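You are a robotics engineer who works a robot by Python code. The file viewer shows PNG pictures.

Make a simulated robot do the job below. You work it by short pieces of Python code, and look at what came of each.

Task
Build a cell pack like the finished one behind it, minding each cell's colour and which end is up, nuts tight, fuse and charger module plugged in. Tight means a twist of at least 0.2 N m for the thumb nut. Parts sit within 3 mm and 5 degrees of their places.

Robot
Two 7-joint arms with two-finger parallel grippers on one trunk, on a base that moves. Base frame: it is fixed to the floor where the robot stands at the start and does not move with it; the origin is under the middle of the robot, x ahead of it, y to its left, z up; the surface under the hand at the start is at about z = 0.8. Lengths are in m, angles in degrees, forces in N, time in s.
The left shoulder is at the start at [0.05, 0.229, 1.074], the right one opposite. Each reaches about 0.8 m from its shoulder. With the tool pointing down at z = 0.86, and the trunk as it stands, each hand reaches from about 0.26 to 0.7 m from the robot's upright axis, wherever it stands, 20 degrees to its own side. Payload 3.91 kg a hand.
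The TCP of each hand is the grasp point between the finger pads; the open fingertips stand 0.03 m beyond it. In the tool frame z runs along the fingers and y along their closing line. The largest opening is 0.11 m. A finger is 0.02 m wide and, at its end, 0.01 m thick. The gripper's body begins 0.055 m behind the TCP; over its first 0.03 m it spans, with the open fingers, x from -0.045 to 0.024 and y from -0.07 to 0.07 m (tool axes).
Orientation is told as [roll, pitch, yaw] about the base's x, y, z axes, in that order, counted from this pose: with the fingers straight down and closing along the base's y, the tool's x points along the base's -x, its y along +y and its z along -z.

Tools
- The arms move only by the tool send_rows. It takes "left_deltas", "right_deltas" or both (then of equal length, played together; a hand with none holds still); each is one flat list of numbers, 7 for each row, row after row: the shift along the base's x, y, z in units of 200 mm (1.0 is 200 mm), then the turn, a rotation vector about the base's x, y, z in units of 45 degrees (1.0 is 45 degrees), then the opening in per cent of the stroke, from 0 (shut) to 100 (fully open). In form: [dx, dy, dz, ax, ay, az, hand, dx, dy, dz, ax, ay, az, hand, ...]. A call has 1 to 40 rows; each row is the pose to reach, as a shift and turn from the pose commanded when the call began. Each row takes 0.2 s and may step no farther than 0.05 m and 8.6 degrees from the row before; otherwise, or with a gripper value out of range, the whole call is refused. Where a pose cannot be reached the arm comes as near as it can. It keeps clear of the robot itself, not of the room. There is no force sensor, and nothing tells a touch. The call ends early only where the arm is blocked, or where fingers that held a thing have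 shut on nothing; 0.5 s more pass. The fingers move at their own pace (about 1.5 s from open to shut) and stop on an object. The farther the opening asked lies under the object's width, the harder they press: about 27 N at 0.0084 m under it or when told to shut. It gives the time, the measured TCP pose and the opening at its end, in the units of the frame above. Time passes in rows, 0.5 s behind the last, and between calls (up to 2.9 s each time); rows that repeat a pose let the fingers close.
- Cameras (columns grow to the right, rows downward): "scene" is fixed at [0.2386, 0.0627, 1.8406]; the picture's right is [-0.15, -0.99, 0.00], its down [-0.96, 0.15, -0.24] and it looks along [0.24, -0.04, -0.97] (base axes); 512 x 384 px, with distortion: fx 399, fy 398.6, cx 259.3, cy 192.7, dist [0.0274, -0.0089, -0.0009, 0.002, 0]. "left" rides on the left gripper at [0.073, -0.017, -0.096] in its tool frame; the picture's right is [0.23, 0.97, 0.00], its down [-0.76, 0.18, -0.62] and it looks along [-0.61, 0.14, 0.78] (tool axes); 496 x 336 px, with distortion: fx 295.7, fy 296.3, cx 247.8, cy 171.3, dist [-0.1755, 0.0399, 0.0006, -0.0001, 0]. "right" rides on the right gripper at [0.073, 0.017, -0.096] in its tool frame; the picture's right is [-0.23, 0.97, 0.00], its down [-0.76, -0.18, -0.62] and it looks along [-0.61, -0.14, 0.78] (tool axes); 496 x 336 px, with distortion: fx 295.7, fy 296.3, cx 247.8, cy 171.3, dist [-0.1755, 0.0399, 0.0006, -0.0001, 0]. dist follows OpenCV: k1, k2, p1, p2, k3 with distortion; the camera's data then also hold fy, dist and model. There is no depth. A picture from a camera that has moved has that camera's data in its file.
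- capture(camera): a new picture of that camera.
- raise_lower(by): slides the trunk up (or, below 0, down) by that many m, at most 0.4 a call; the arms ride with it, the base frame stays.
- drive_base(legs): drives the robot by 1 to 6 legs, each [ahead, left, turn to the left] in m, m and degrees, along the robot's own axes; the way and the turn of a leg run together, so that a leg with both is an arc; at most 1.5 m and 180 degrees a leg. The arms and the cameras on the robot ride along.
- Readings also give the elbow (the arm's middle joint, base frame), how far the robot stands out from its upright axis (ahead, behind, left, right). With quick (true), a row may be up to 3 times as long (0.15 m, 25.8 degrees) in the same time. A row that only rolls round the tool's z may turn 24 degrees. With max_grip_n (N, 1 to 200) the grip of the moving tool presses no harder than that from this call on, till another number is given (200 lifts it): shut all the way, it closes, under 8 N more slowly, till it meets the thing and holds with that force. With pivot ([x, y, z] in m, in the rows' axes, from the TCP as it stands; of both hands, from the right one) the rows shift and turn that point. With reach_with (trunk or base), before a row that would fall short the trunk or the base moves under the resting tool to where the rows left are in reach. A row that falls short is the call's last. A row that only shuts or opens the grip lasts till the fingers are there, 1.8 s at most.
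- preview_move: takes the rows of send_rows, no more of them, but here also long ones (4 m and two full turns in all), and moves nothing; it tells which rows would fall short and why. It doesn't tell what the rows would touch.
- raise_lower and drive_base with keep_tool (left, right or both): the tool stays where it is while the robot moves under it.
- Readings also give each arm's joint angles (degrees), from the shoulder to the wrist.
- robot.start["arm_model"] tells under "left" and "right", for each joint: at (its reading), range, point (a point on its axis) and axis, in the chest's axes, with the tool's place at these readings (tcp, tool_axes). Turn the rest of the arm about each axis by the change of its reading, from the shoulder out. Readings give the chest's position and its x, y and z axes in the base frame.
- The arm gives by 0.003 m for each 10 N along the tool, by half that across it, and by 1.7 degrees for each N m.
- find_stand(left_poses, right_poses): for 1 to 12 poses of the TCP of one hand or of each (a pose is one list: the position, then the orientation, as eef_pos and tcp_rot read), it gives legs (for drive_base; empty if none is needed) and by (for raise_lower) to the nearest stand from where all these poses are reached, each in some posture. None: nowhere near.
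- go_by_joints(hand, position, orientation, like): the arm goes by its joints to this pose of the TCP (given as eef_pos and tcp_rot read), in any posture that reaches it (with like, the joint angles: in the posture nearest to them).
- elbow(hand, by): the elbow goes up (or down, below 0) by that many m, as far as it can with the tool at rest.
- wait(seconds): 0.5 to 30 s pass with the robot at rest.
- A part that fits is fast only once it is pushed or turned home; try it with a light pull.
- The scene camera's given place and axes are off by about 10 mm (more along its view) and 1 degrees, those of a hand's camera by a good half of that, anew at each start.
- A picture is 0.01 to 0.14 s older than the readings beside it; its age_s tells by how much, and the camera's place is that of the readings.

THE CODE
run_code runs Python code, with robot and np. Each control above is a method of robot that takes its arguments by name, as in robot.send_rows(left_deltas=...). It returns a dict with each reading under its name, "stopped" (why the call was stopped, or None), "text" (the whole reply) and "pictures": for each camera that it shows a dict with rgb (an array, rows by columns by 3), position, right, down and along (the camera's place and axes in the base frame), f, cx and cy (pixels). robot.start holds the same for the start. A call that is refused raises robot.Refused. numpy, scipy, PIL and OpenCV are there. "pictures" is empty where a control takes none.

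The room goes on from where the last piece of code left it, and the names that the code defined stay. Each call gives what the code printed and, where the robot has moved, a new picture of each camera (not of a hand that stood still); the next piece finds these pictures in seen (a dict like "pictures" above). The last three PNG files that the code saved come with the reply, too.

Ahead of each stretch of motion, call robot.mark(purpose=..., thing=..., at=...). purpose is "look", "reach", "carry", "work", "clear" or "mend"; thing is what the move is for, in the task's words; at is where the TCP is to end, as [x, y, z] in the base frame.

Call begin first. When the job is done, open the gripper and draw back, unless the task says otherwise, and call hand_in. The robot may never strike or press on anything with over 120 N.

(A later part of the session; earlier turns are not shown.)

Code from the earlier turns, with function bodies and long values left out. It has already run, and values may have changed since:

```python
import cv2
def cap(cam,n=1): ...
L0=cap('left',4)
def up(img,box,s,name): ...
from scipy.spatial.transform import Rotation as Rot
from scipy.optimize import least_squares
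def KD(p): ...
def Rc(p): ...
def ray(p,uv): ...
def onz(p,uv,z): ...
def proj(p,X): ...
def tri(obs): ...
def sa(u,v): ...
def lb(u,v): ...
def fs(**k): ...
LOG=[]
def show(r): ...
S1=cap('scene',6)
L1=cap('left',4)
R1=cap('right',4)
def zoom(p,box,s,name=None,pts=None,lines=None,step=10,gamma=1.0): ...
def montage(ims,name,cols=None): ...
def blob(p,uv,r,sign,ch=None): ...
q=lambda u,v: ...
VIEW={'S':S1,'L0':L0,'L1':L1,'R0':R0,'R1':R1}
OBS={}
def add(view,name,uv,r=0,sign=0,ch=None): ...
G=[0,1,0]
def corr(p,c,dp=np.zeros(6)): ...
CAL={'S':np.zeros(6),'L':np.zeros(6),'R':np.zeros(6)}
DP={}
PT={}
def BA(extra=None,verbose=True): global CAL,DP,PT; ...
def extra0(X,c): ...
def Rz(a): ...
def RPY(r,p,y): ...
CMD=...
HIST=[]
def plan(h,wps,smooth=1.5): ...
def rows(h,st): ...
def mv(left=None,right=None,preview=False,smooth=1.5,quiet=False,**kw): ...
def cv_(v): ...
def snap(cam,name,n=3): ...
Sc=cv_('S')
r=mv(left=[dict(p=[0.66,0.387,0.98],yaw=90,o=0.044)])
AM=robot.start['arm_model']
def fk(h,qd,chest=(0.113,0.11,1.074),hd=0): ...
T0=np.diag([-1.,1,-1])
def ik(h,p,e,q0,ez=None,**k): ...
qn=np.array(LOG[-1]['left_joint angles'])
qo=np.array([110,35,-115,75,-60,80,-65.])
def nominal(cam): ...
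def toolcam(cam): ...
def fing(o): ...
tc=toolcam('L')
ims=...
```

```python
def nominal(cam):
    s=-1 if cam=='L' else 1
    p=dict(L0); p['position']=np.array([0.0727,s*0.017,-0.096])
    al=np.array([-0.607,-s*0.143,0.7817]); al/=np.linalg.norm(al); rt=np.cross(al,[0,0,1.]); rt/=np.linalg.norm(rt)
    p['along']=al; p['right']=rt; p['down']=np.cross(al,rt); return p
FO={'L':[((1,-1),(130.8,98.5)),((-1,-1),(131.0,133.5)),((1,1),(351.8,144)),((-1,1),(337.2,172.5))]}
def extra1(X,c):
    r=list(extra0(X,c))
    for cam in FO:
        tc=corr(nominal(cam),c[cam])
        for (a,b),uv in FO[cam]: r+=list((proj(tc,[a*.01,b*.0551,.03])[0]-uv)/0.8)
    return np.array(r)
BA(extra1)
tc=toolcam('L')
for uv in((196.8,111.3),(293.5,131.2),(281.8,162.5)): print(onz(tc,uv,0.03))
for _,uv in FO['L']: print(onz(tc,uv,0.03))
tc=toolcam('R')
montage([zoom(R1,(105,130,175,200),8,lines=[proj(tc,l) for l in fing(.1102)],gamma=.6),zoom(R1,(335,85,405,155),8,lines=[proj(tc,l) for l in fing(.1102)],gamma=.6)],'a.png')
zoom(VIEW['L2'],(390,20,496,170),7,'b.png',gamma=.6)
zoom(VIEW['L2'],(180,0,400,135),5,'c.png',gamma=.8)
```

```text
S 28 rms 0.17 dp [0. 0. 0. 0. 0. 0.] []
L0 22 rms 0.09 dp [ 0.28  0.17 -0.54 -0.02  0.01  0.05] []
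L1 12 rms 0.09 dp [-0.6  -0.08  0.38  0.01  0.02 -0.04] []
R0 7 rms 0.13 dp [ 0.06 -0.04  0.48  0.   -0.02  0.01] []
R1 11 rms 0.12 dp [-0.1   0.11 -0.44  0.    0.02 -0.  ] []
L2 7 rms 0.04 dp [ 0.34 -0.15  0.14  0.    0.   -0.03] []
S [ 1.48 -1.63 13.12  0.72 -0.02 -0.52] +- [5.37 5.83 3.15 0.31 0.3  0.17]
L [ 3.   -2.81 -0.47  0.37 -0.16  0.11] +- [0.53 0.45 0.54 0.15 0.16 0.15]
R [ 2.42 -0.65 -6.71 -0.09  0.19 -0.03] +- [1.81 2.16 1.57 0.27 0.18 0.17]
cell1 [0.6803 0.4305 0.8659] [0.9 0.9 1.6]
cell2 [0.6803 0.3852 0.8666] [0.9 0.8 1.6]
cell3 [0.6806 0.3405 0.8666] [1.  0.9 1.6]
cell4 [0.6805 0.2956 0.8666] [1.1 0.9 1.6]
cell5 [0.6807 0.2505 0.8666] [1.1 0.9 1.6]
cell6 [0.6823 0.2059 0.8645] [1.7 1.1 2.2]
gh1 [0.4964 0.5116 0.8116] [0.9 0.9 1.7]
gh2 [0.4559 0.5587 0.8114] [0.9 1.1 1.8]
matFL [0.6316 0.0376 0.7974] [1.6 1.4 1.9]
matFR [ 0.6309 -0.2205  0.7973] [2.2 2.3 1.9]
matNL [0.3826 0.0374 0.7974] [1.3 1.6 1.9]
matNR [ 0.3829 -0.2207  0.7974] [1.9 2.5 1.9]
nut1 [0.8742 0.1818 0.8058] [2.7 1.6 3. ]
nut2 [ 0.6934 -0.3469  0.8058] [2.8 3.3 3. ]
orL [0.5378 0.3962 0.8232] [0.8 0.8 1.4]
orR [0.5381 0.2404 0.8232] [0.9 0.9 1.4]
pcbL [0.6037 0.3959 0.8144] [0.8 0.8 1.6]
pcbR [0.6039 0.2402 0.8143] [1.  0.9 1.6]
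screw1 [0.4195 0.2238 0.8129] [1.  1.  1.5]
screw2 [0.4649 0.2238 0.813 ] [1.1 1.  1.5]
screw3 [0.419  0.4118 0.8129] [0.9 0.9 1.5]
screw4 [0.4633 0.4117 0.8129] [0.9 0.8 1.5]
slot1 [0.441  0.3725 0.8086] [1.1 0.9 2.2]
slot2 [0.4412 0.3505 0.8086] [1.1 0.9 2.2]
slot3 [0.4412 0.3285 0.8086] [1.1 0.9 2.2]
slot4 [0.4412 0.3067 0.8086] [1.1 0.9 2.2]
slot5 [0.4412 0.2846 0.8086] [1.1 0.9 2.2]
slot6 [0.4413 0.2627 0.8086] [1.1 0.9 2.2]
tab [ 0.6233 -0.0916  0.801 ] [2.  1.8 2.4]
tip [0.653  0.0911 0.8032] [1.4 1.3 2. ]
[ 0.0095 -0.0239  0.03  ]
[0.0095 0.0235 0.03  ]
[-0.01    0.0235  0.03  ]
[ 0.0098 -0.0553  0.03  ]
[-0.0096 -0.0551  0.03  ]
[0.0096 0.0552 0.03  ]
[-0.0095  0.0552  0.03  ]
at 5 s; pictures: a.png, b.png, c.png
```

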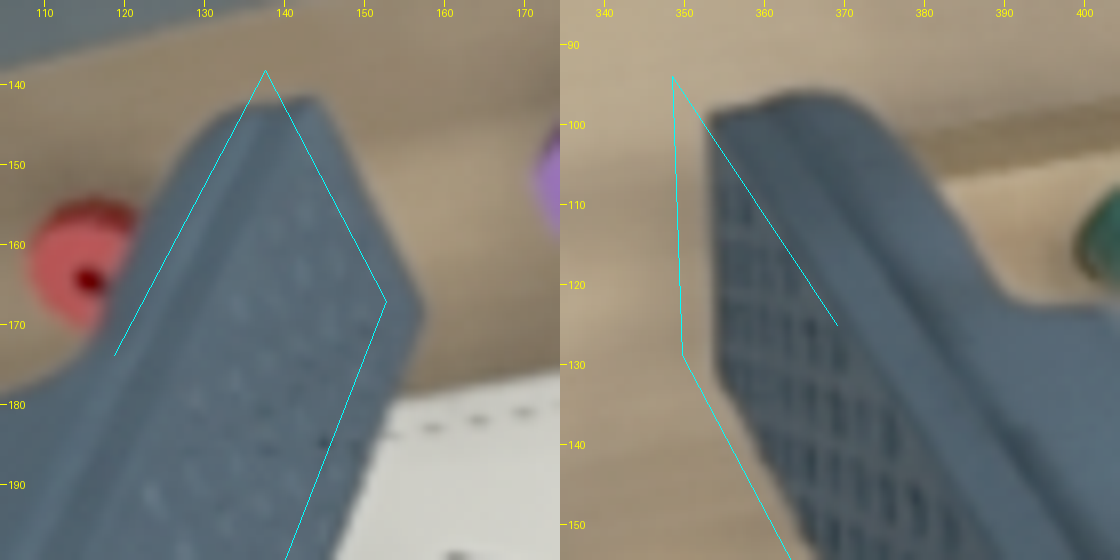

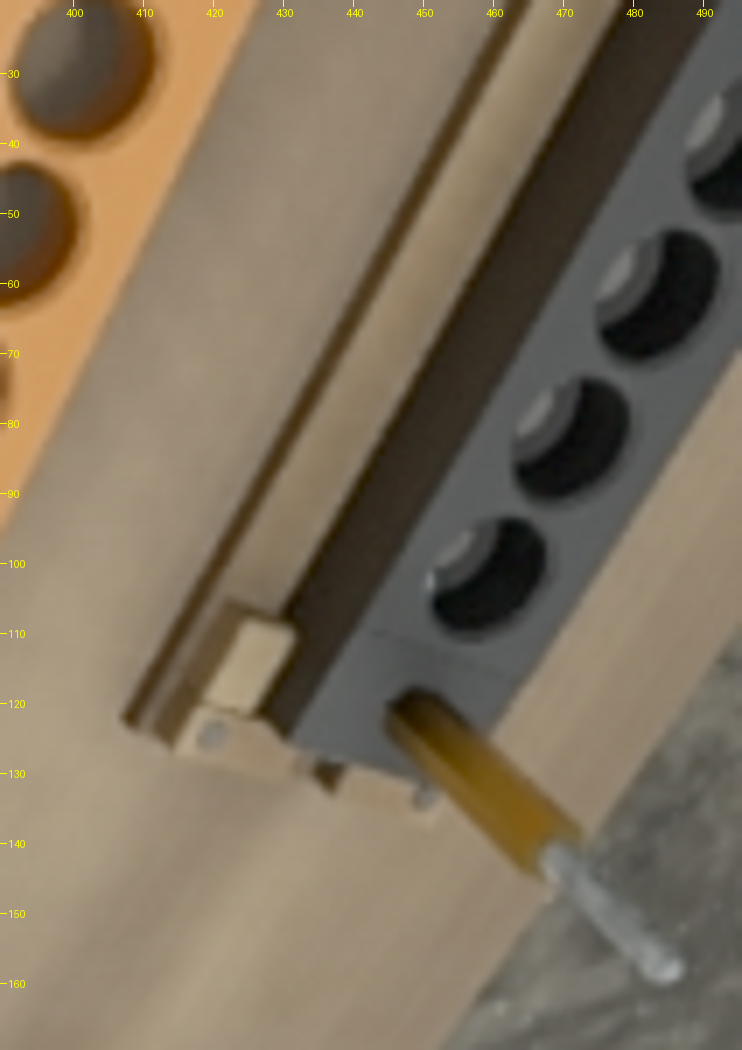

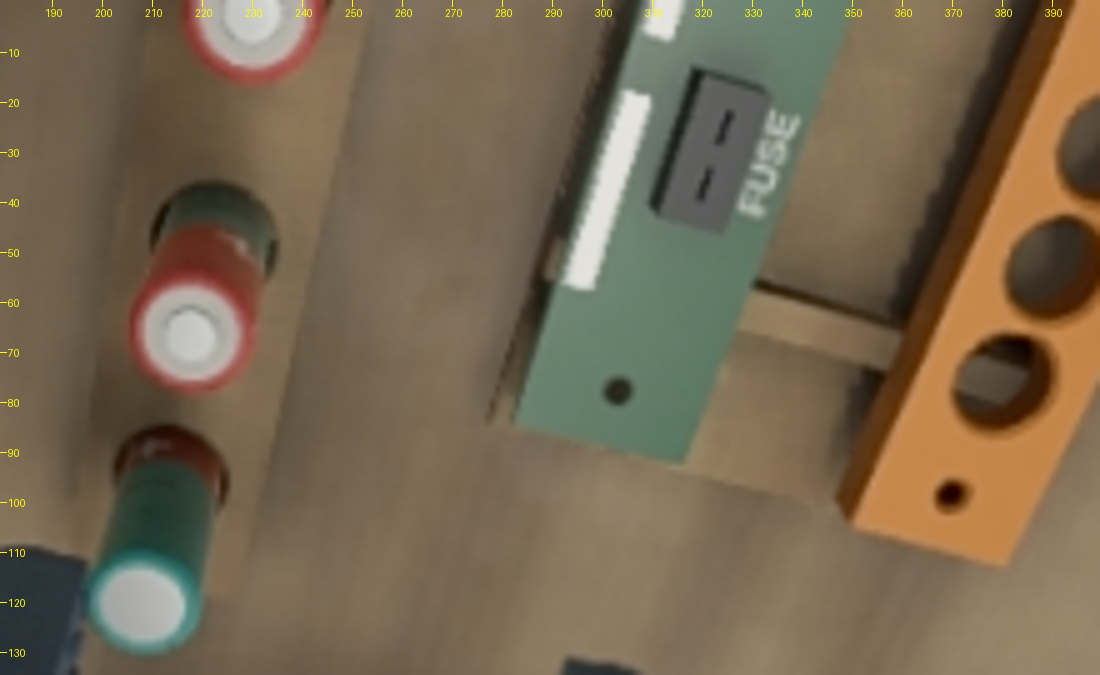

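```python
FO['R']=[((1,-1),(143.8,141)),((-1,-1),(157.8,168.5)),((1,1),(352.5,98.3)),((-1,1),(353.8,131))]
add('L2','studLtip',(484.3,157.8)); add('L0','studLtip',(160+(946+.5)/7-.5,40+(545+.5)/7-.5))
add('L2','screw3',(450,133.3)); add('L2','screw4',(419.8,124.3))
def extra1(X,c):
    r=list(extra0(X,c))
    for cam in FO:
        tc=corr(nominal(cam),c[cam])
        for (a,b),uv in FO[cam]: r+=list((proj(tc,[a*.0097,b*.0551,.03])[0]-uv)/0.8)
    r+=[(np.linalg.norm(X['orL']-X['orR'])-.156)/.0002,(np.linalg.norm(X['pcbL']-X['pcbR'])-.156)/.0002]
    return np.array(r)
BA(extra1)
def onv(p,uv,xy):
    o,d=ray(p,uv); t=np.dot(np.array(xy)-o[:2],d[:2])/np.dot(d[:2],d[:2]); return o+t*d
c2=cv_('L2'); cen=np.mean([PT['slot%d'%i] for i in range(1,7)],0); print('cen',cen)
sl=cen[:2]+[0,.078]
print('rim',onv(c2,(458.7,102),PT['slot1'][:2]),onv(c2,(471,82.5),PT['slot2'][:2]))
print('stud foot',onv(c2,(449,121),sl),'shoulder',onv(c2,(468.5,142),sl),'tip',onv(c2,(484.3,157.8),sl))
print('rack top',onv(c2,(222.3,47.8),PT['cell2'][:2]),onv(c2,(213.7,94.5),PT['cell1'][:2]))
print('cell dia',np.linalg.norm(onz(c2,(205.3,63.5),.866)-onz(c2,(230,68),.866)),'hole',np.linalg.norm(onz(c2,(209.7,45.5),.814)-onz(c2,(235,50),.814)))
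print('or',onz(c2,(350,104.8),.8232),onz(c2,(381,113),.8232),'pcb',onz(c2,(282.3,84.5),.8144),onz(c2,(316.5,92.5),.8144))
def circ(c,r,n=40):
    a=np.linspace(0,2*np.pi,n); return np.array(c)+np.stack([r*np.cos(a),r*np.sin(a),0*a],1)
zoom(c2,(420,40,496,170),8,'a.png',gamma=.6,lines=[proj(c2,circ(np.r_[PT['slot%d'%i][:2],.8205],.0098)) for i in(1,2,3)])
```

```text
S 28 rms 0.18 dp [0. 0. 0. 0. 0. 0.] []
L0 23 rms 0.12 dp [-0.15  0.32 -0.32 -0.03  0.03  0.03] []
L1 12 rms 0.10 dp [-0.76 -0.1   0.32  0.01  0.02 -0.04] []
R0 7 rms 0.14 dp [ 0.25  0.14  0.34  0.01 -0.03  0.01] []
R1 11 rms 0.13 dp [ 0.41  0.55 -0.38  0.02 -0.   -0.  ] []
L2 9 rms 0.10 dp [ 0.25 -0.91  0.05 -0.    0.01  0.  ] []
S [ 0.58  0.35 10.47  0.8   0.12 -0.47] +- [4.62 5.42 1.85 0.3  0.25 0.12]
L [ 3.44 -2.67 -0.71  0.42 -0.29  0.09] +- [0.49 0.43 0.5  0.14 0.14 0.12]
R [-0.07 -2.27 -8.29 -0.27  0.16 -0.01] +- [0.48 0.62 0.57 0.21 0.14 0.12]
cell1 [0.6803 0.4298 0.8654] [0.7 0.8 1.2]
cell2 [0.6803 0.3844 0.8662] [0.7 0.7 1.2]
cell3 [0.6806 0.3397 0.8662] [0.8 0.8 1.1]
cell4 [0.6805 0.2947 0.8662] [0.8 0.7 1.1]
cell5 [0.6807 0.2495 0.8662] [0.9 0.7 1.1]
cell6 [0.6824 0.2047 0.864 ] [1.5 0.8 1.9]
gh1 [0.4962 0.5112 0.8108] [0.8 0.8 1.2]
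gh2 [0.4557 0.5584 0.8105] [0.9 0.9 1.3]
matFL [0.6312 0.0357 0.7972] [1.3 0.7 1.6]
matFR [ 0.6305 -0.2232  0.7972] [1.6 1.4 1.6]
matNL [0.3816 0.0361 0.7972] [1.  1.1 1.6]
matNR [ 0.3815 -0.2229  0.7972] [1.2 1.3 1.6]
nut1 [0.8744 0.18   0.8065] [2.4 1.2 2.6]
nut2 [ 0.6927 -0.3497  0.8065] [1.9 2.3 2.5]
orL [0.5376 0.3954 0.8225] [0.7 0.6 1. ]
orR [0.5377 0.2394 0.8225] [0.7 0.6 1. ]
pcbL [0.6036 0.3952 0.8137] [0.7 0.7 1.1]
pcbR [0.6038 0.2391 0.8137] [0.8 0.7 1.1]
screw1 [0.4192 0.2229 0.8112] [0.8 0.8 1. ]
screw2 [0.4649 0.2228 0.8112] [0.9 0.8 1. ]
screw3 [0.4191 0.4115 0.8112] [0.8 0.7 1. ]
screw4 [0.463  0.4112 0.8112] [0.8 0.7 1. ]
slot1 [0.4407 0.372  0.8076] [1.  0.8 1.8]
slot2 [0.4409 0.3499 0.8076] [1.  0.8 1.8]
slot3 [0.4409 0.3279 0.8076] [1.  0.8 1.8]
slot4 [0.4408 0.306  0.8076] [1.  0.7 1.8]
slot5 [0.4409 0.2839 0.8076] [1.  0.7 1.8]
slot6 [0.4409 0.2619 0.8076] [1.  0.7 1.8]
studLtip [0.4406 0.3958 0.8857] [0.8 0.7 0.9]
tab [ 0.6229 -0.0939  0.8009] [1.5 1.  2.1]
tip [0.6529 0.0894 0.8027] [1.2 0.7 1.7]
cen [0.4408 0.3169 0.8076]
rim [0.441  0.3731 0.8199] [0.441  0.3507 0.8205]
stud foot [0.4407 0.3945 0.8222] shoulder [0.4412 0.3959 0.8606] tip [0.4411 0.3958 0.8862]
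rack top [0.6806 0.3844 0.8162] [0.6807 0.4298 0.8144]
cell dia 0.017898527957653693 hole 0.022192827852073316
or [0.5542 0.4062 0.8232] [0.52   0.4062 0.8232] pcb [0.6206 0.4058 0.8144] [0.5868 0.4057 0.8144]
at 5 s; pictures: a.png
```

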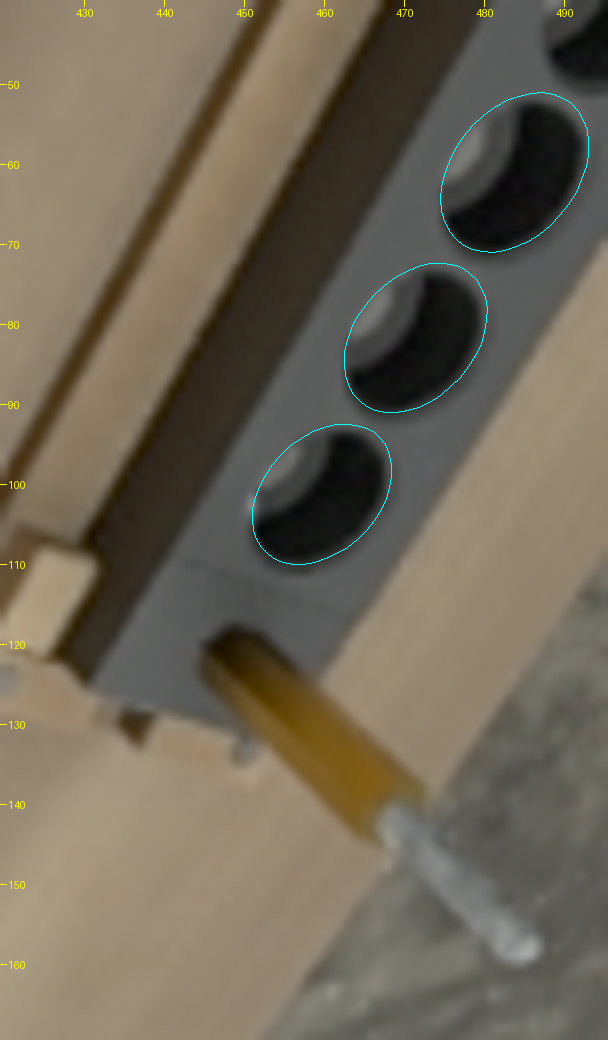

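```python
robot.mark(purpose='reach',thing='teal cell, plus end up',at=[0.6803,0.3844,0.87])
a,e=ik('left',[0.6803,0.3844,0.965],[0,0,90],qo,ez=1.17); print(a.round(1))
try:
    r=robot.go_by_joints(hand='left',position=[0.6803,0.3844,0.965],orientation=[0,0,90],like=[float(v) for v in a]); LOG.append(r); print(r['text'])
except robot.Refused as ex: print('refused',ex)
```

```text
[ 113.5   36.  -116.9   68.9  -67.9   85.7  -62.4]
t: 11.4
left_eef_pos: [0.6801, 0.3853, 0.9656]
left_tcp_rot: [0.1, 0.2, 90.2]
left_opening: 0.0457
left_joint angles: [112.1, 36.6, -114.2, 69.0, -69.6, 86.9, -61.9]
left_elbow: [0.4072, 0.5091, 1.1647]
right_eef_pos: [0.5254, 0.0482, 1.0831]
right_tcp_rot: [0.0, 0.0, 0.2]
right_opening: 0.1102
right_joint angles: [122.0, 23.9, -94.1, 93.9, -60.2, 96.9, -109.2]
right_elbow: [0.4118, -0.2266, 1.2288]
trunk travel left (down, up): [-0.294, 0.209]
robot x, y, heading: [0.108, 0.1118, -0.0]
stands out: [0.623, 0.295, 0.47, 0.395]
chest position: [0.1148, 0.1091, 1.0744]
chest axes: [[1.0, 0.0015, 0.0], [-0.0015, 1.0, 0.0], [0.0, 0.0, 1.0]]
at 11 s; pictures: scene, left
```

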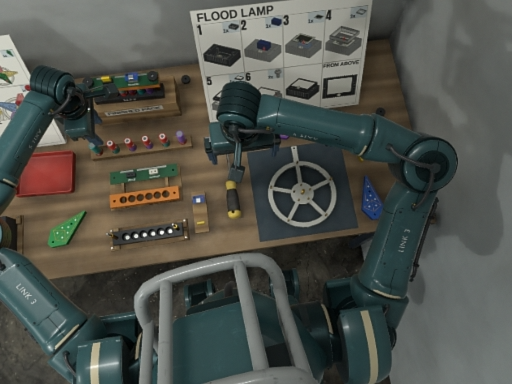

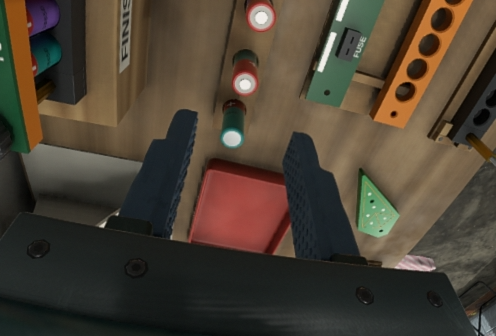

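```python
CMD['left'].update(p=np.array([0.6803,0.3844,0.965]),e=np.array([0.,0,90]))
def camfrom(cam,p,R):
    n=nominal(cam); o=dict(n); o['position']=p+R@n['position']
    for k in('right','down','along'): o[k]=R@n[k]
    return o
def snap(cam,name,n=3,quiet=False):
    p=cap(cam,n); VIEW[name]=p
    if cam!='scene':
        C=cam[0].upper(); rd=LOG[-1]; c=CMD[cam]; p['cmd']={k:np.copy(v) for k,v in c.items()}; p['read']=rd
        n_=nominal(C); R1_=Rc(p)@Rc(n_).T; p1=p['position']-R1_@n_['position']
        R2_=RPY(*rd[cam+'_tcp_rot']).as_matrix()@T0; p2=np.array(rd[cam+'_eef_pos'])
        R3_=RPY(*c['e']).as_matrix()@T0
        pf=(p1+p2)*.3+c['p']*.4; Rf=Rot.from_matrix([R1_,R2_,R3_]).mean([.45,.4,.15]).as_matrix()
        p['raw']=(p1,p2,R1_,R2_); p['tp']=pf; p['tR']=Rf
        if not quiet: print(name,'cam-cmd',((p1-c['p'])*1e3).round(1),'tcp-cmd',((p2-c['p'])*1e3).round(1),'rot',Rot.from_matrix(R1_@R3_.T).as_rotvec(degrees=True).round(2),Rot.from_matrix(R2_@R3_.T).as_rotvec(degrees=True).round(2))
        o=camfrom(C,pf,Rf)
        for k in('position','right','down','along'): p[k]=o[k]
    return p
def auto(v,n,rm,sign,ch=None):
    c=cv_(v); uv=proj(c,PT[n])[0]; d=np.dot(PT[n]-c['position'],c['along']); rr=rm*296/d
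    if not(rr<uv[0]<495-rr and rr<uv[1]<335-rr): return
    u2=blob(VIEW[v],uv,rr,sign,ch); OBS[(v,n)]=u2; print(v,n,'px',(u2-uv).round(2),'mm',((onz(c,u2,PT[n][2])-PT[n])*1e3).round(2)[:2])
snap('left','L3')
for n in('cell2','cell3'): auto('L3',n,.0085,1,[0,0,1])
auto('L3','cell1',.0085,1,[1,0,0]); auto('L3','pcbL',.005,-1,G); auto('L3','orL',.005,-1); auto('L3','gh1',.004,-1,G); auto('L3','gh2',.004,-1,G)
BA(extra1)
mv(left=[dict(p=[0.6803,0.3844,0.87]),dict(z=0.96),dict(p=[0.441,0.372,0.96]),dict(z=0.877)],preview=True)
```

```text
L3 cam-cmd [-0.1  2.1 -0.3] tcp-cmd [-0.2  0.9  0.6] rot [-0.15  0.17  0.08] [-0.2  0.1  0.2]
L3 cell2 px [ 0.78 -0.94] mm [-0.37 -0.78]
L3 cell3 px [ 1.36 -1.14] mm [-0.64 -0.87]
L3 cell1 px [ 0.81 -0.27] mm [-0.56 -0.38]
L3 pcbL px [ 1.13 -0.79] mm [-0.72 -0.98]
L3 orL px [ 1.29 -0.91] mm [-0.78 -1.19]
L3 gh1 px [ 1.21 -0.66] mm [-0.99 -1.32]
L3 gh2 px [ 1.08 -0.54] mm [-0.96 -1.29]
S 28 rms 0.19 dp [0. 0. 0. 0. 0. 0.] []
L0 23 rms 0.12 dp [-0.22  0.3  -0.33 -0.03  0.04  0.04] []
L1 12 rms 0.10 dp [-0.85 -0.16  0.33  0.    0.03 -0.03] []
R0 7 rms 0.14 dp [ 0.25  0.11  0.34  0.01 -0.03  0.01] []
R1 11 rms 0.12 dp [ 0.35  0.47 -0.34  0.01 -0.   -0.  ] []
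L2 9 rms 0.09 dp [ 0.21 -1.16  0.28 -0.02  0.01  0.04] []
L3 7 rms 0.08 dp [ 0.26  0.45 -0.27  0.03 -0.   -0.07] []
S [ 0.93  0.6  10.8   0.82  0.1  -0.46] +- [4.59 5.37 1.81 0.3  0.25 0.11]
L [ 3.59 -2.79 -0.71  0.37 -0.36  0.09] +- [0.46 0.4  0.5  0.13 0.13 0.12]
R [-0.09 -2.38 -8.33 -0.32  0.16 -0.  ] +- [0.47 0.61 0.56 0.21 0.13 0.11]
cell1 [0.6803 0.4295 0.8659] [0.6 0.7 1.1]
cell2 [0.6803 0.3841 0.8666] [0.6 0.6 1. ]
cell3 [0.6803 0.3393 0.8667] [0.6 0.6 1. ]
cell4 [0.6804 0.2943 0.8666] [0.7 0.6 1. ]
cell5 [0.6806 0.2492 0.8667] [0.7 0.6 1.1]
cell6 [0.6823 0.2044 0.8645] [1.5 0.7 1.8]
gh1 [0.4963 0.5108 0.8111] [0.7 0.7 1.1]
gh2 [0.4558 0.558  0.8108] [0.8 0.8 1.2]
matFL [0.6313 0.0356 0.7976] [1.2 0.7 1.5]
matFR [ 0.6305 -0.2232  0.7975] [1.6 1.3 1.5]
matNL [0.3816 0.036  0.7975] [1.  1.  1.5]
matNR [ 0.3816 -0.2229  0.7975] [1.2 1.3 1.5]
nut1 [0.8742 0.1798 0.8071] [2.3 1.1 2.5]
nut2 [ 0.6926 -0.3494  0.8071] [1.9 2.3 2.5]
orL [0.5377 0.3951 0.8228] [0.6 0.5 0.9]
orR [0.5377 0.2391 0.8228] [0.7 0.6 0.9]
pcbL [0.6036 0.3948 0.8141] [0.6 0.6 1. ]
pcbR [0.6037 0.2388 0.8141] [0.7 0.6 1. ]
screw1 [0.4193 0.2227 0.8114] [0.8 0.7 1. ]
screw2 [0.465  0.2226 0.8115] [0.9 0.7 1. ]
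screw3 [0.4192 0.4112 0.8114] [0.7 0.7 0.9]
screw4 [0.4631 0.4109 0.8115] [0.7 0.6 0.9]
slot1 [0.4408 0.3717 0.8077] [0.9 0.8 1.8]
slot2 [0.441  0.3497 0.8077] [0.9 0.7 1.8]
slot3 [0.441  0.3277 0.8077] [0.9 0.7 1.8]
slot4 [0.441  0.3058 0.8077] [0.9 0.7 1.8]
slot5 [0.441  0.2837 0.8077] [0.9 0.7 1.8]
slot6 [0.4411 0.2617 0.8077] [0.9 0.7 1.8]
studLtip [0.4407 0.3955 0.8858] [0.7 0.6 0.8]
tab [ 0.6229 -0.094   0.8012] [1.5 0.9 2.1]
tip [0.6527 0.0892 0.8034] [1.1 0.7 1.6]
17 every row is in reach
at 11 s; pictures: scene
```

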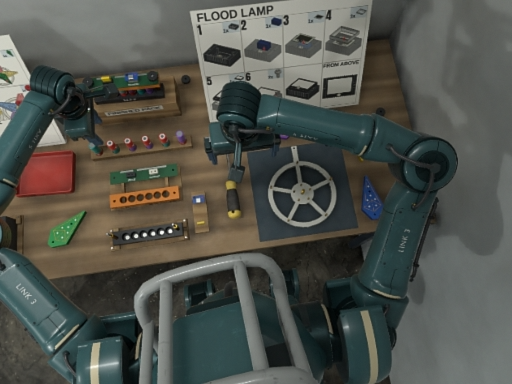

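```python
mv(left=[dict(p=[0.6802,0.3832,0.905],o=0.034),dict(z=0.870,v=0.018)])
snap('left','L4')
mv(left=[dict(o=0.0)],smooth=0.5,max_grip_n=14)
snap('left','L5')
tc=toolcam('L')
def cyl(x,y,z0,z1,r=.009): return [circ([x,y,z0],r),circ([x,y,z1],r)]
montage([zoom(VIEW[v],(170,30,330,230),4,lines=[proj(tc,l) for l in cyl(0,0,.0045,.055)],gamma=.7) for v in('L4','L5')],'a.png')
```

```text
left 6 rows t 12.9 cmd [0.6802 0.3832 0.87  ] err mm [-0.7  0.3 -0.9] rot [0.2, 0.2, 90.1] open 0.0347 q [102.8, 37.3, -115.7, 71.2, -74.1, 76.9, -60.2] trunk [-0.294, 0.209]
L4 cam-cmd [0.9 1.5 0.7] tcp-cmd [-0.7  0.3 -0.9] rot [-0.2   0.13  0.  ] [-0.2  0.2  0.1]
left 1 rows t 14.1 cmd [0.6802 0.3832 0.87  ] err mm [-0.5  0.4 -1. ] rot [0.1, 0.2, 90.1] open 0.0179 q [102.8, 37.3, -115.6, 71.2, -74.2, 76.9, -60.2] trunk [-0.294, 0.209]
L5 cam-cmd [1.  1.5 0.6] tcp-cmd [-0.5  0.4 -1. ] rot [-0.2  0.1 -0. ] [-0.2  0.1  0.1]
at 14 s; pictures: scene, left, a.png
```

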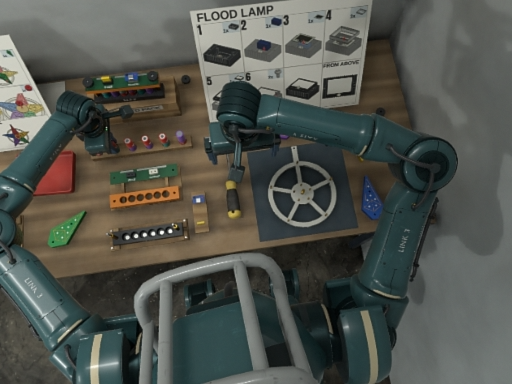

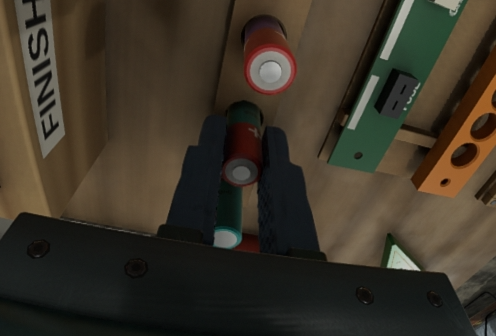

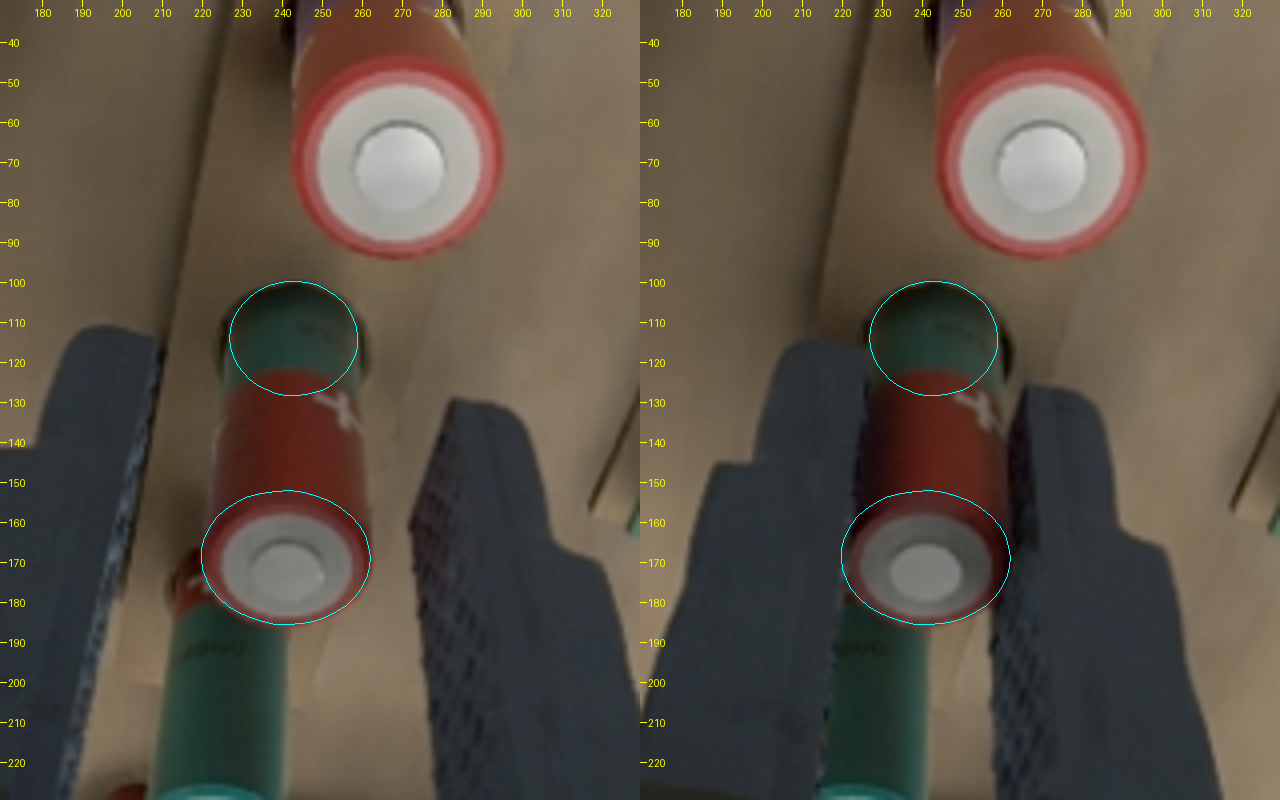

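```python
for n in('cell2','cell3'): auto('L4',n,.0085,1,[0,0,1])
auto('L4','pcbL',.005,-1,G); auto('L4','orL',.005,-1)
robot.mark(purpose='carry',thing='teal cell, plus end up, into pocket 1',at=[0.441,0.372,0.877])
mv(left=[dict(z=0.90,v=0.02),dict(p=[0.665,0.383,0.93]),dict(p=[0.455,0.3712,0.93],v=0.04),dict(p=[0.441,0.3710,0.915],v=0.025),dict(z=0.896,v=0.015)])
snap('left','L6')
c=cv_('L6')
SL=[np.r_[PT['slot%d'%i][:2],.8205] for i in range(1,7)]
zoom(c,(170,0,330,200),5.5,'a.png',lines=[proj(tc,l) for l in cyl(0,0,.0045,.0695)]+[(proj(c,circ(s,.0098)),(255,255,0)) for s in SL[:5]],gamma=.6)
zoom(c,(170,0,330,200),5.5,'b.png',gamma=.6)
```

```text
L4 cell2 px [1.22 1.07] mm [-0.62  0.45]
L4 cell3 px [ 1.76 -1.19] mm [-0.47 -0.54]
L4 pcbL px [0.73 0.05] mm [-0.49 -0.08]
L4 orL px [ 0.63 -0.34] mm [-0.3  -0.37]
left 12 rows t 16.6 cmd [0.441 0.371 0.896] err mm [ 3.1 -2.  15.7] rot [-0.1, 0.0, 90.1] open 0.0001 q [122.3, 67.9, -120.2, 132.5, -81.3, 82.3, -29.1] trunk [-0.295, 0.208]
STOPPED t: 16.6
left_eef_pos: [0.4441, 0.369, 0.9117]
left_tcp_rot: [-0.1, 0.0, 90.1]
left_opening: 0.0001
left_joint angles: [122.3, 67.9, -120.2, 132.5, -81.3, 82.3, -29.1]
left_elbow: [0.2808, 0.6209, 1.1382]
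right_eef_pos: [0.5254, 0.048, 1.0831]
right_tcp_rot: [0.0, 0.0, 0.1]
right_opening: 0.1102
right_joint angles: [122.0, 23.9, -94.1, 93.9, -60.2, 96.8, -109.2]
right_elbow: [0.4118, -0.2266, 1.2288]
left joints allow a turn about the tool's z of: [140.0, -200.0]
trunk travel left (down, up): [-0.295, 0.208]
robot x, y, heading: [0.1081, 0.1118, -0.0]
stands out: [0.457, 0.295, 0.576, 0.396]
chest position: [0.1146, 0.1094, 1.0759]
chest axes: [[1.0, 0.0015, 0.0], [-0.0015, 1.0, 0.0001], [0.0, -0.0001, 1.0]]
stopped in row 11 (left hand): the held thing left the tool; the commanded pose is now the measured one
Traceback (most recent call last):
  File "code16", line 5, in <module>
    mv(left=[dict(z=0.90,v=0.02),dict(p=[0.665,0.383,0.93]),dict(p=[0.455,0.3712,0.93],v=0.04),dict(p=[0.441,0.3710,0.915],v=0.025),dict(z=0.896,v=0.015)])
    ~~^^^^^^^^^^^^^^^^^^^^^^^^^^^^^^^^^^^^^^^^^^^^^^^^^^^^^^^^^^^^^^^^^^^^^^^^^^^^^^^^^^^^^^^^^^^^^^^^^^^^^^^^^^^^^^^^^^^^^^^^^^^^^^^^^^^^^^^^^^^^^^^^^^^^^
  File "code8", line 42, in mv
    if r['stopped']: print('STOPPED',r['text']); raise RuntimeError('stopped: '+str(r['stopped']))
                                                 ^^^^^^^^^^^^^^^^^^^^^^^^^^^^^^^^^^^^^^^^^^^^^^^^^
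RuntimeError: stopped: stopped in row 11 (left hand): the held thing left the tool; the commanded pose is now the measured one
at 17 s; pictures: scene, left
```

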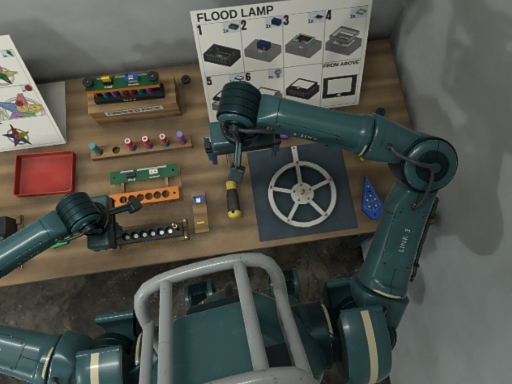

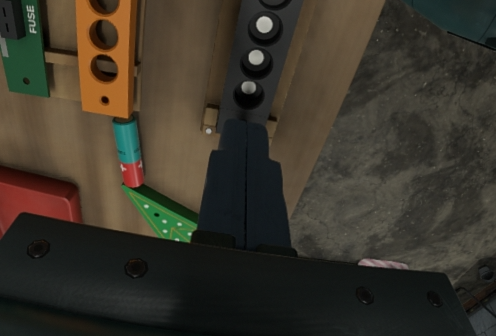

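```python
CMD['left'].update(p=np.array([0.4441,0.369,0.9117]),e=np.array([-0.1,0,90.1]))
snap('left','L6'); S2=cap('scene',6)
c=cv_('L6')
zoom(c,(0,0,330,260),3.5,'a.png',pts=proj(c,list(PT.values())),gamma=.7,step=20)
montage([zoom(S1,(40,120,220,260),5,step=20),zoom(S2,(40,120,220,260),5,step=20)],'b.png',1)
sv=dict(CMD['left']); CMD['left']=dict(p=np.array([0.6802,0.3832,0.87]),e=np.array([0,0,90.]),o=0)
print(plan('left',[dict(z=0.90,v=0.02),dict(p=[0.665,0.383,0.93]),dict(p=[0.455,0.3712,0.93],v=0.04),dict(p=[0.441,0.3710,0.915],v=0.025),dict(z=0.896,v=0.015)]))
CMD['left']=sv
print(LOG[-2]['text'])
```

```text
L6 cam-cmd [-0.5  1.   0.1] tcp-cmd [0. 0. 0.] rot [0.05 0.15 0.  ] [0. 0. 0.]
[[ 0.6802  0.3832  0.8764  0.      0.     90.      0.    ]
 [ 0.6793  0.3832  0.894   0.      0.     90.      0.    ]
 [ 0.6694  0.383   0.9173  0.      0.     90.      0.    ]
 [ 0.6418  0.3817  0.9297  0.      0.     90.      0.    ]
 [ 0.6048  0.3796  0.93    0.      0.     90.      0.    ]
 [ 0.5675  0.3775  0.93    0.      0.     90.      0.    ]
 [ 0.5302  0.3754  0.93    0.      0.     90.      0.    ]
 [ 0.4929  0.3733  0.93    0.      0.     90.      0.    ]
 [ 0.4597  0.3716  0.9267  0.      0.     90.      0.    ]
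 [ 0.4434  0.371   0.914   0.      0.     90.      0.    ]
 [ 0.441   0.371   0.9008  0.      0.     90.      0.    ]
 [ 0.441   0.371   0.896   0.      0.     90.      0.    ]]
t: 14.1
left_eef_pos: [0.6797, 0.3836, 0.869]
left_tcp_rot: [0.1, 0.2, 90.1]
left_opening: 0.0179
left_joint angles: [102.8, 37.3, -115.6, 71.2, -74.2, 76.9, -60.2]
left_elbow: [0.418, 0.5136, 1.1243]
right_eef_pos: [0.5254, 0.0482, 1.0832]
right_tcp_rot: [0.0, 0.0, 0.1]
right_opening: 0.1102
right_joint angles: [122.0, 23.9, -94.1, 93.9, -60.2, 96.9, -109.2]
right_elbow: [0.4118, -0.2266, 1.2288]
left joints allow a turn about the tool's z of: [110.0, -240.0]
trunk travel left (down, up): [-0.294, 0.209]
robot x, y, heading: [0.1081, 0.1118, -0.0]
stands out: [0.623, 0.295, 0.474, 0.395]
chest position: [0.1149, 0.1092, 1.0744]
chest axes: [[1.0, 0.0015, 0.0], [-0.0015, 1.0, 0.0], [0.0, 0.0, 1.0]]
at 18 s; pictures: a.png, b.png
```

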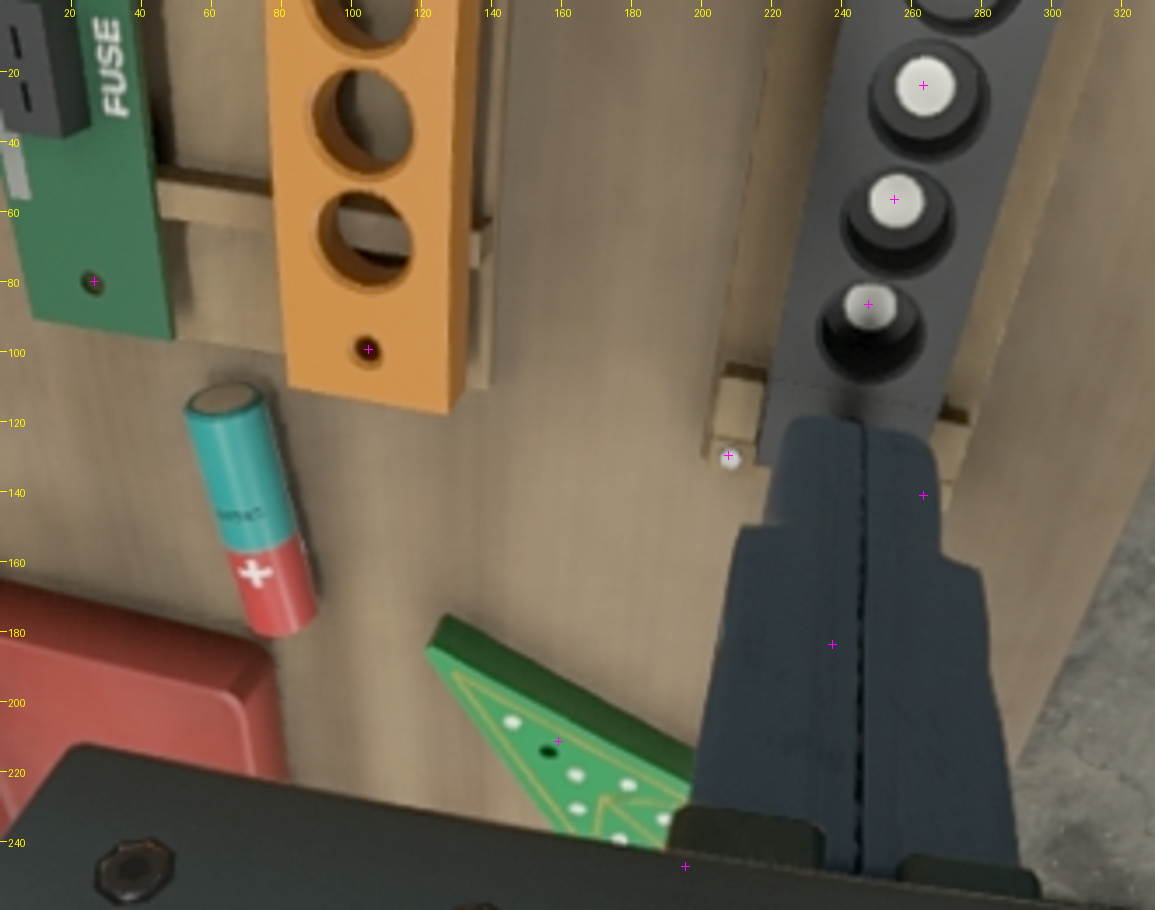

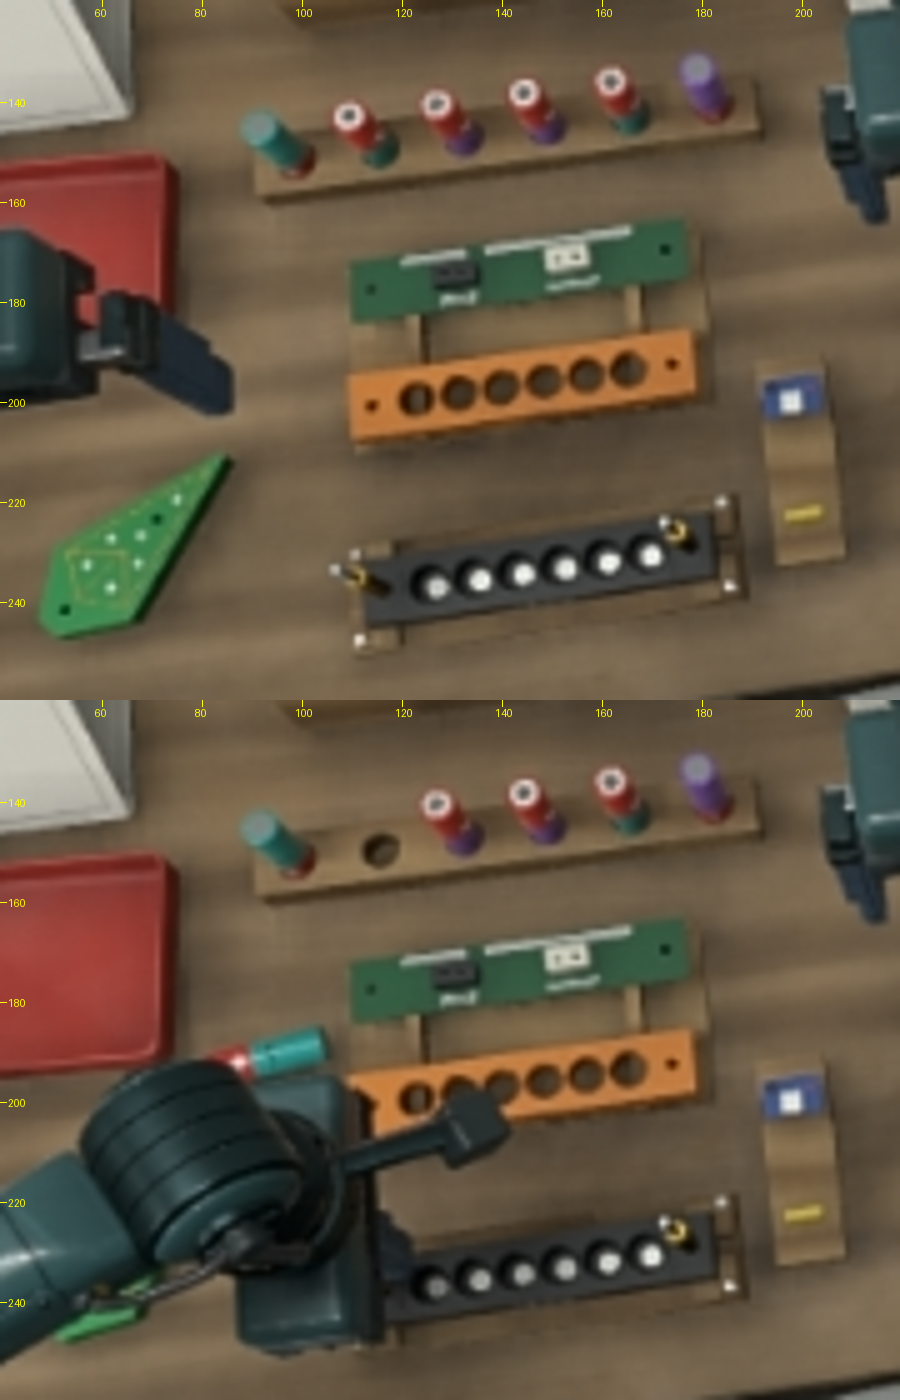

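```python
for n in('slot1','slot2','slot3'): auto('L6',n,.0075,1)
auto('L6','pcbL',.005,-1,G); auto('L6','orL',.005,-1); auto('L6','screw4',.0033,1,[0,0,1])
BA(extra1,False)
for v in DP: print(v,np.round(DP[v]*np.r_[[1000]*3,[57.3]*3],2))
print(np.round(CAL['L']*np.r_[[1000]*3,[57.3]*3],2))
for n in('slot1','slot3','slot6','cell2','cell3','orL','pcbL','studLtip'): print(n,PT[n])
def edges(p,curve,ch=None,rng=2.5,sign=0):
    """curve: Nx2 px; returns offsets along the normal, strengths, edge points, normals"""
    img=p['f32'].astype(np.float32)
    t=np.gradient(curve,axis=0); n=np.stack([t[:,1],-t[:,0]],1); n/=np.linalg.norm(n,axis=1)[:,None]
    s=np.arange(-rng-1.5,rng+1.51,.25); U=(curve[:,0,None]+n[:,0,None]*s).astype(np.float32); V=(curve[:,1,None]+n[:,1,None]*s).astype(np.float32)
    pr=cv2.remap(img,U,V,cv2.INTER_CUBIC); g=np.gradient(pr,axis=1)*4
    if ch is None: g=np.linalg.norm(g,axis=2)
    else: g=g@np.array(ch,float); g=np.abs(g) if sign==0 else np.clip(sign*g,0,None)
    off=[];st=[]
    for gi in g:
        k=6+np.argmax(gi[6:-6]); w=np.clip(gi[k-5:k+6]-.5*gi[k],0,None)+1e-9; off.append((w*s[k-5:k+6]).sum()/w.sum()); st.append(gi[k])
    off=np.array(off); st=np.array(st); st[(curve[:,0]<4)|(curve[:,1]<4)|(curve[:,0]>491)|(curve[:,1]>331)]=0
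    return off,st,curve+n*off[:,None],n
def efit(model,x0,prior=None,rngs=(3,1.5,1.2),thr=4,verbose=True):
    """model(x)-> list of (picture, Nx2 curve, ch, sign)"""
    x=np.array(x0,float); xp=x.copy()
    for rg in rngs:
        E=[edges(p,c,ch,rg,sg) for p,c,ch,sg in model(x)]
        def f(x):
            r=np.concatenate([((c-e[2])*e[3]).sum(1)[e[1]>thr] for (p,c,ch,sg),e in zip(model(x),E)])/0.3
            r=np.sign(r)*np.sqrt(np.log1p(r*r))
            return r if prior is None else np.r_[r,(x-xp)/np.array(prior)]
        s=least_squares(f,x,x_scale=1e-3,diff_step=None); x=s.x
    rr=np.concatenate([((c-e[2])*e[3]).sum(1)[e[1]>thr] for (p,c,ch,sg),e in zip(model(x),E)])
    sd=np.sqrt(np.diag(np.linalg.pinv(s.jac.T@s.jac)))
    if verbose: print('fit',np.round(x*1000,2),'+-',np.round(sd*1000,2),'n',len(rr),'mad %.2f'%np.median(np.abs(rr)))
    return x,np.vstack([e[2][e[1]>thr] for e in E])
c=cv_('L6')
m=lambda x:[(c,proj(c,circ([x[0],x[1]-.022*i,x[2]],x[3])),[1,1,1],1) for i in range(3)]+[(c,proj(c,circ([x[0],x[1]-.022*i,x[4]],x[5])),[1,1,1],-1) for i in range(3)]
x,e=efit(m,[.441,.372,.8205,.0098,.8077,.0055])
L6b=cap('left',3)
montage([zoom(c,(220,0,300,120),7,lines=[a[1] for a in m(x)],gamma=.5),zoom(L6b,(30,90,110,210),7,gamma=.8)],'a.png')
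print(np.abs(L6b['f32']-VIEW['L6']['f32'])[100:190,40:100].mean())
for uv in((63.5,113.5),(79,174)): print(onz(c,uv,.806))
print('tray',onz(c,(66,197),.817),onz(c,(77,186),.797),onz(cv_('S'),(73,191),.817))
```

```text
L6 slot1 px [ 0.53 -0.45] mm [-0.29 -0.41]
L6 slot2 px [0.66 0.36] mm [-0.49  0.14]
L6 slot3 px [0.73 0.33] mm [-0.5   0.09]
L6 pcbL px [-0.65  0.63] mm [0.66 0.6 ]
L6 orL px [-0.07  0.32] mm [0.06 0.26]
L6 screw4 px [0.54 0.96] mm [-0.53  0.74]
L0 [-0.31  0.15 -0.14 -0.04  0.03  0.03]
L1 [-0.97 -0.34  0.64 -0.02  0.02 -0.05]
R0 [ 0.24  0.12  0.31  0.02 -0.03  0.01]
R1 [ 0.3   0.45 -0.26  0.01 -0.   -0.01]
L2 [ 0.12 -1.16  0.29 -0.03  0.02  0.06]
L3 [ 0.    0.27 -0.13  0.04 -0.02 -0.07]
L4 [ 0.16  0.44 -0.22 -0.01  0.05  0.01]
L6 [ 0.46  0.08 -0.47 -0.01 -0.01 -0.01]
[ 3.45 -2.92 -0.69  0.32 -0.33  0.13]
slot1 [0.4411 0.3713 0.808 ]
slot3 [0.4411 0.3277 0.8081]
slot6 [0.4412 0.2617 0.8081]
cell2 [0.6801 0.3839 0.8676]
cell3 [0.6802 0.339  0.8675]
orL [0.5378 0.395  0.8232]
pcbL [0.6037 0.3947 0.8149]
studLtip [0.4408 0.3954 0.8862]
fit [440.38 372.93 815.62   8.47 809.42   5.09] +- [0.06 0.12 0.42 0.05 0.42 0.04] n 188 mad 0.61
2.0205142
[0.5812 0.4233 0.806 ]
[0.5752 0.4857 0.806 ]
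tray [0.5865 0.508  0.817 ] [0.5848 0.5113 0.797 ] [0.5808 0.5009 0.817 ]
at 18 s; pictures: a.png
```

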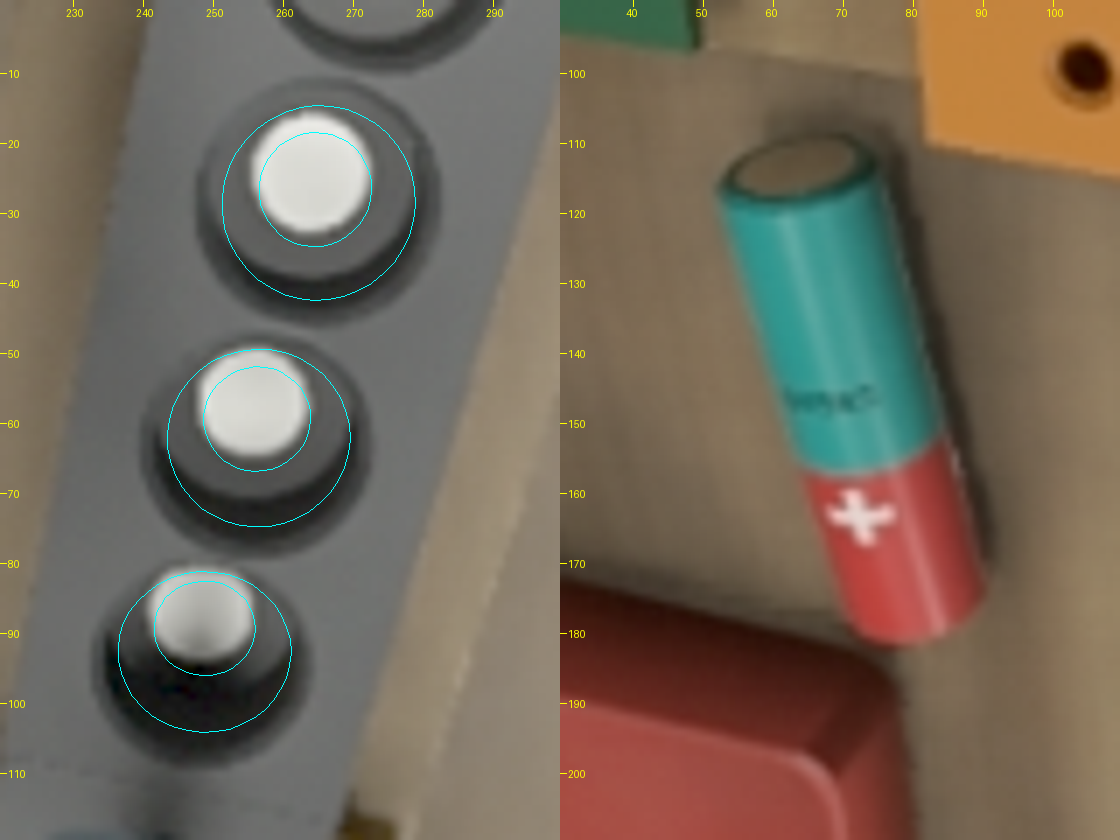

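```python
m=lambda x:[(c,proj(c,circ([x[0],x[1]-.022*i,x[2]],x[3])),[1,1,1],-1) for i in range(3)]+[(c,proj(c,circ([x[0],x[1]-.022*i,x[4]],x[5])),[1,1,1],1) for i in range(1,3)]
x,e=efit(m,[.441,.372,.8205,.0105,.8077,.0055],rngs=(1.5,1,1))
def frame(ax):
    ax=np.array(ax,float); ax/=np.linalg.norm(ax); a=np.cross(ax,[1,0,0.]) if abs(ax[0])<.9 else np.cross(ax,[0,1,0.]); a/=np.linalg.norm(a); return ax,a,np.cross(ax,a)
def ring(p,c0,ax,r,a0=-180,a1=180,n=40):
    """circle round axis ax; angle 0 faces the camera"""
    ax=np.array(ax,float); ax=ax/np.linalg.norm(ax); u=p['position']-c0; u=u-ax*np.dot(u,ax); u/=np.linalg.norm(u); w=np.cross(ax,u)
    a=np.radians(np.linspace(a0,a1,n)); return proj(p,c0+r*(np.cos(a)[:,None]*u+np.sin(a)[:,None]*w))
def sil(p,c0,ax,r,s0,s1,side,n=20):
    ax=np.array(ax,float); ax=ax/np.linalg.norm(ax); u=p['position']-c0; u=u-ax*np.dot(u,ax); d=np.linalg.norm(u); u/=d; w=np.cross(ax,u); a=np.arccos(min(r/d,1))*side
    return proj(p,c0+r*(np.cos(a)*u+np.sin(a)*w)+np.linspace(s0,s1,n)[:,None]*ax)
print('lamp',tri([(cv_('L1'),q(1117,112)),(cv_('L0'),q(1145,318))]))
print('tray rim',tri([(cv_('L1'),q(712,281)),(cv_('L0'),q(806,449)),(c,(66,197))]))
def TZ(e): return RPY(*e).as_matrix()@np.array([0,0,-1.])
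e1=[0,45,95.5]; u=np.array([np.cos(np.radians(95.5)),np.sin(np.radians(95.5)),0])
g=np.array([0.5812,0.4233,0.8065])+u*0.044; pk=g-TZ(e1)*0.02+RPY(*e1).as_matrix()@np.array([-0.01,0,0])*0
pk=np.r_[g[:2],0.7995]+RPY(*e1).as_matrix()@np.array([-0.01,0,0.03]); print(pk)
mv(left=[dict(z=0.94),dict(p=pk+[0,0,0.06],e=e1,o=0.036),dict(p=pk),dict(z=0.90),dict(p=[0.446,0.358,0.90],e=[0,-45,108])],preview=True)
qn=np.array(LOG[-1]['left_joint angles'])
for p_,e_ in((pk,e1),([0.446,0.358,0.87],[0,-45,108])):
    a,er=ik('left',p_,e_,qn); print(a.round(),er,fk('left',a)[2][[3,5]])
zoom(c,(220,0,300,120),7,'a.png',lines=[a[1] for a in m(x)],gamma=.5)
```

```text
fit [441.01 371.8  822.03  10.55 808.09   5.12] +- [0.03 0.08 0.27 0.03 0.34 0.03] n 197 mad 0.09
lamp (array([0.4192, 0.7054, 0.8096]), [array([-1.7,  0.4]), array([ 1.5, -0.2])])
tray rim (array([0.5827, 0.5053, 0.8171]), [array([-1.1,  0.5]), array([0.8, 1.3]), array([ 3.2, -1.2])])
[0.5756 0.4812 0.8278]
25 every row is in reach
[  89.   71. -110.   78.  -37.   67.  -97.] 0.0006302351679789786 [[0.2806 0.6263 1.0654]
 [0.5627 0.6149 0.9621]]
[ 112.   29. -129.  118.  -78.  101.    7.] 0.00022198354148728248 [[0.4261 0.4754 1.1671]
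 [0.4875 0.2302 1.0043]]
at 18 s; pictures: scene, a.png
```

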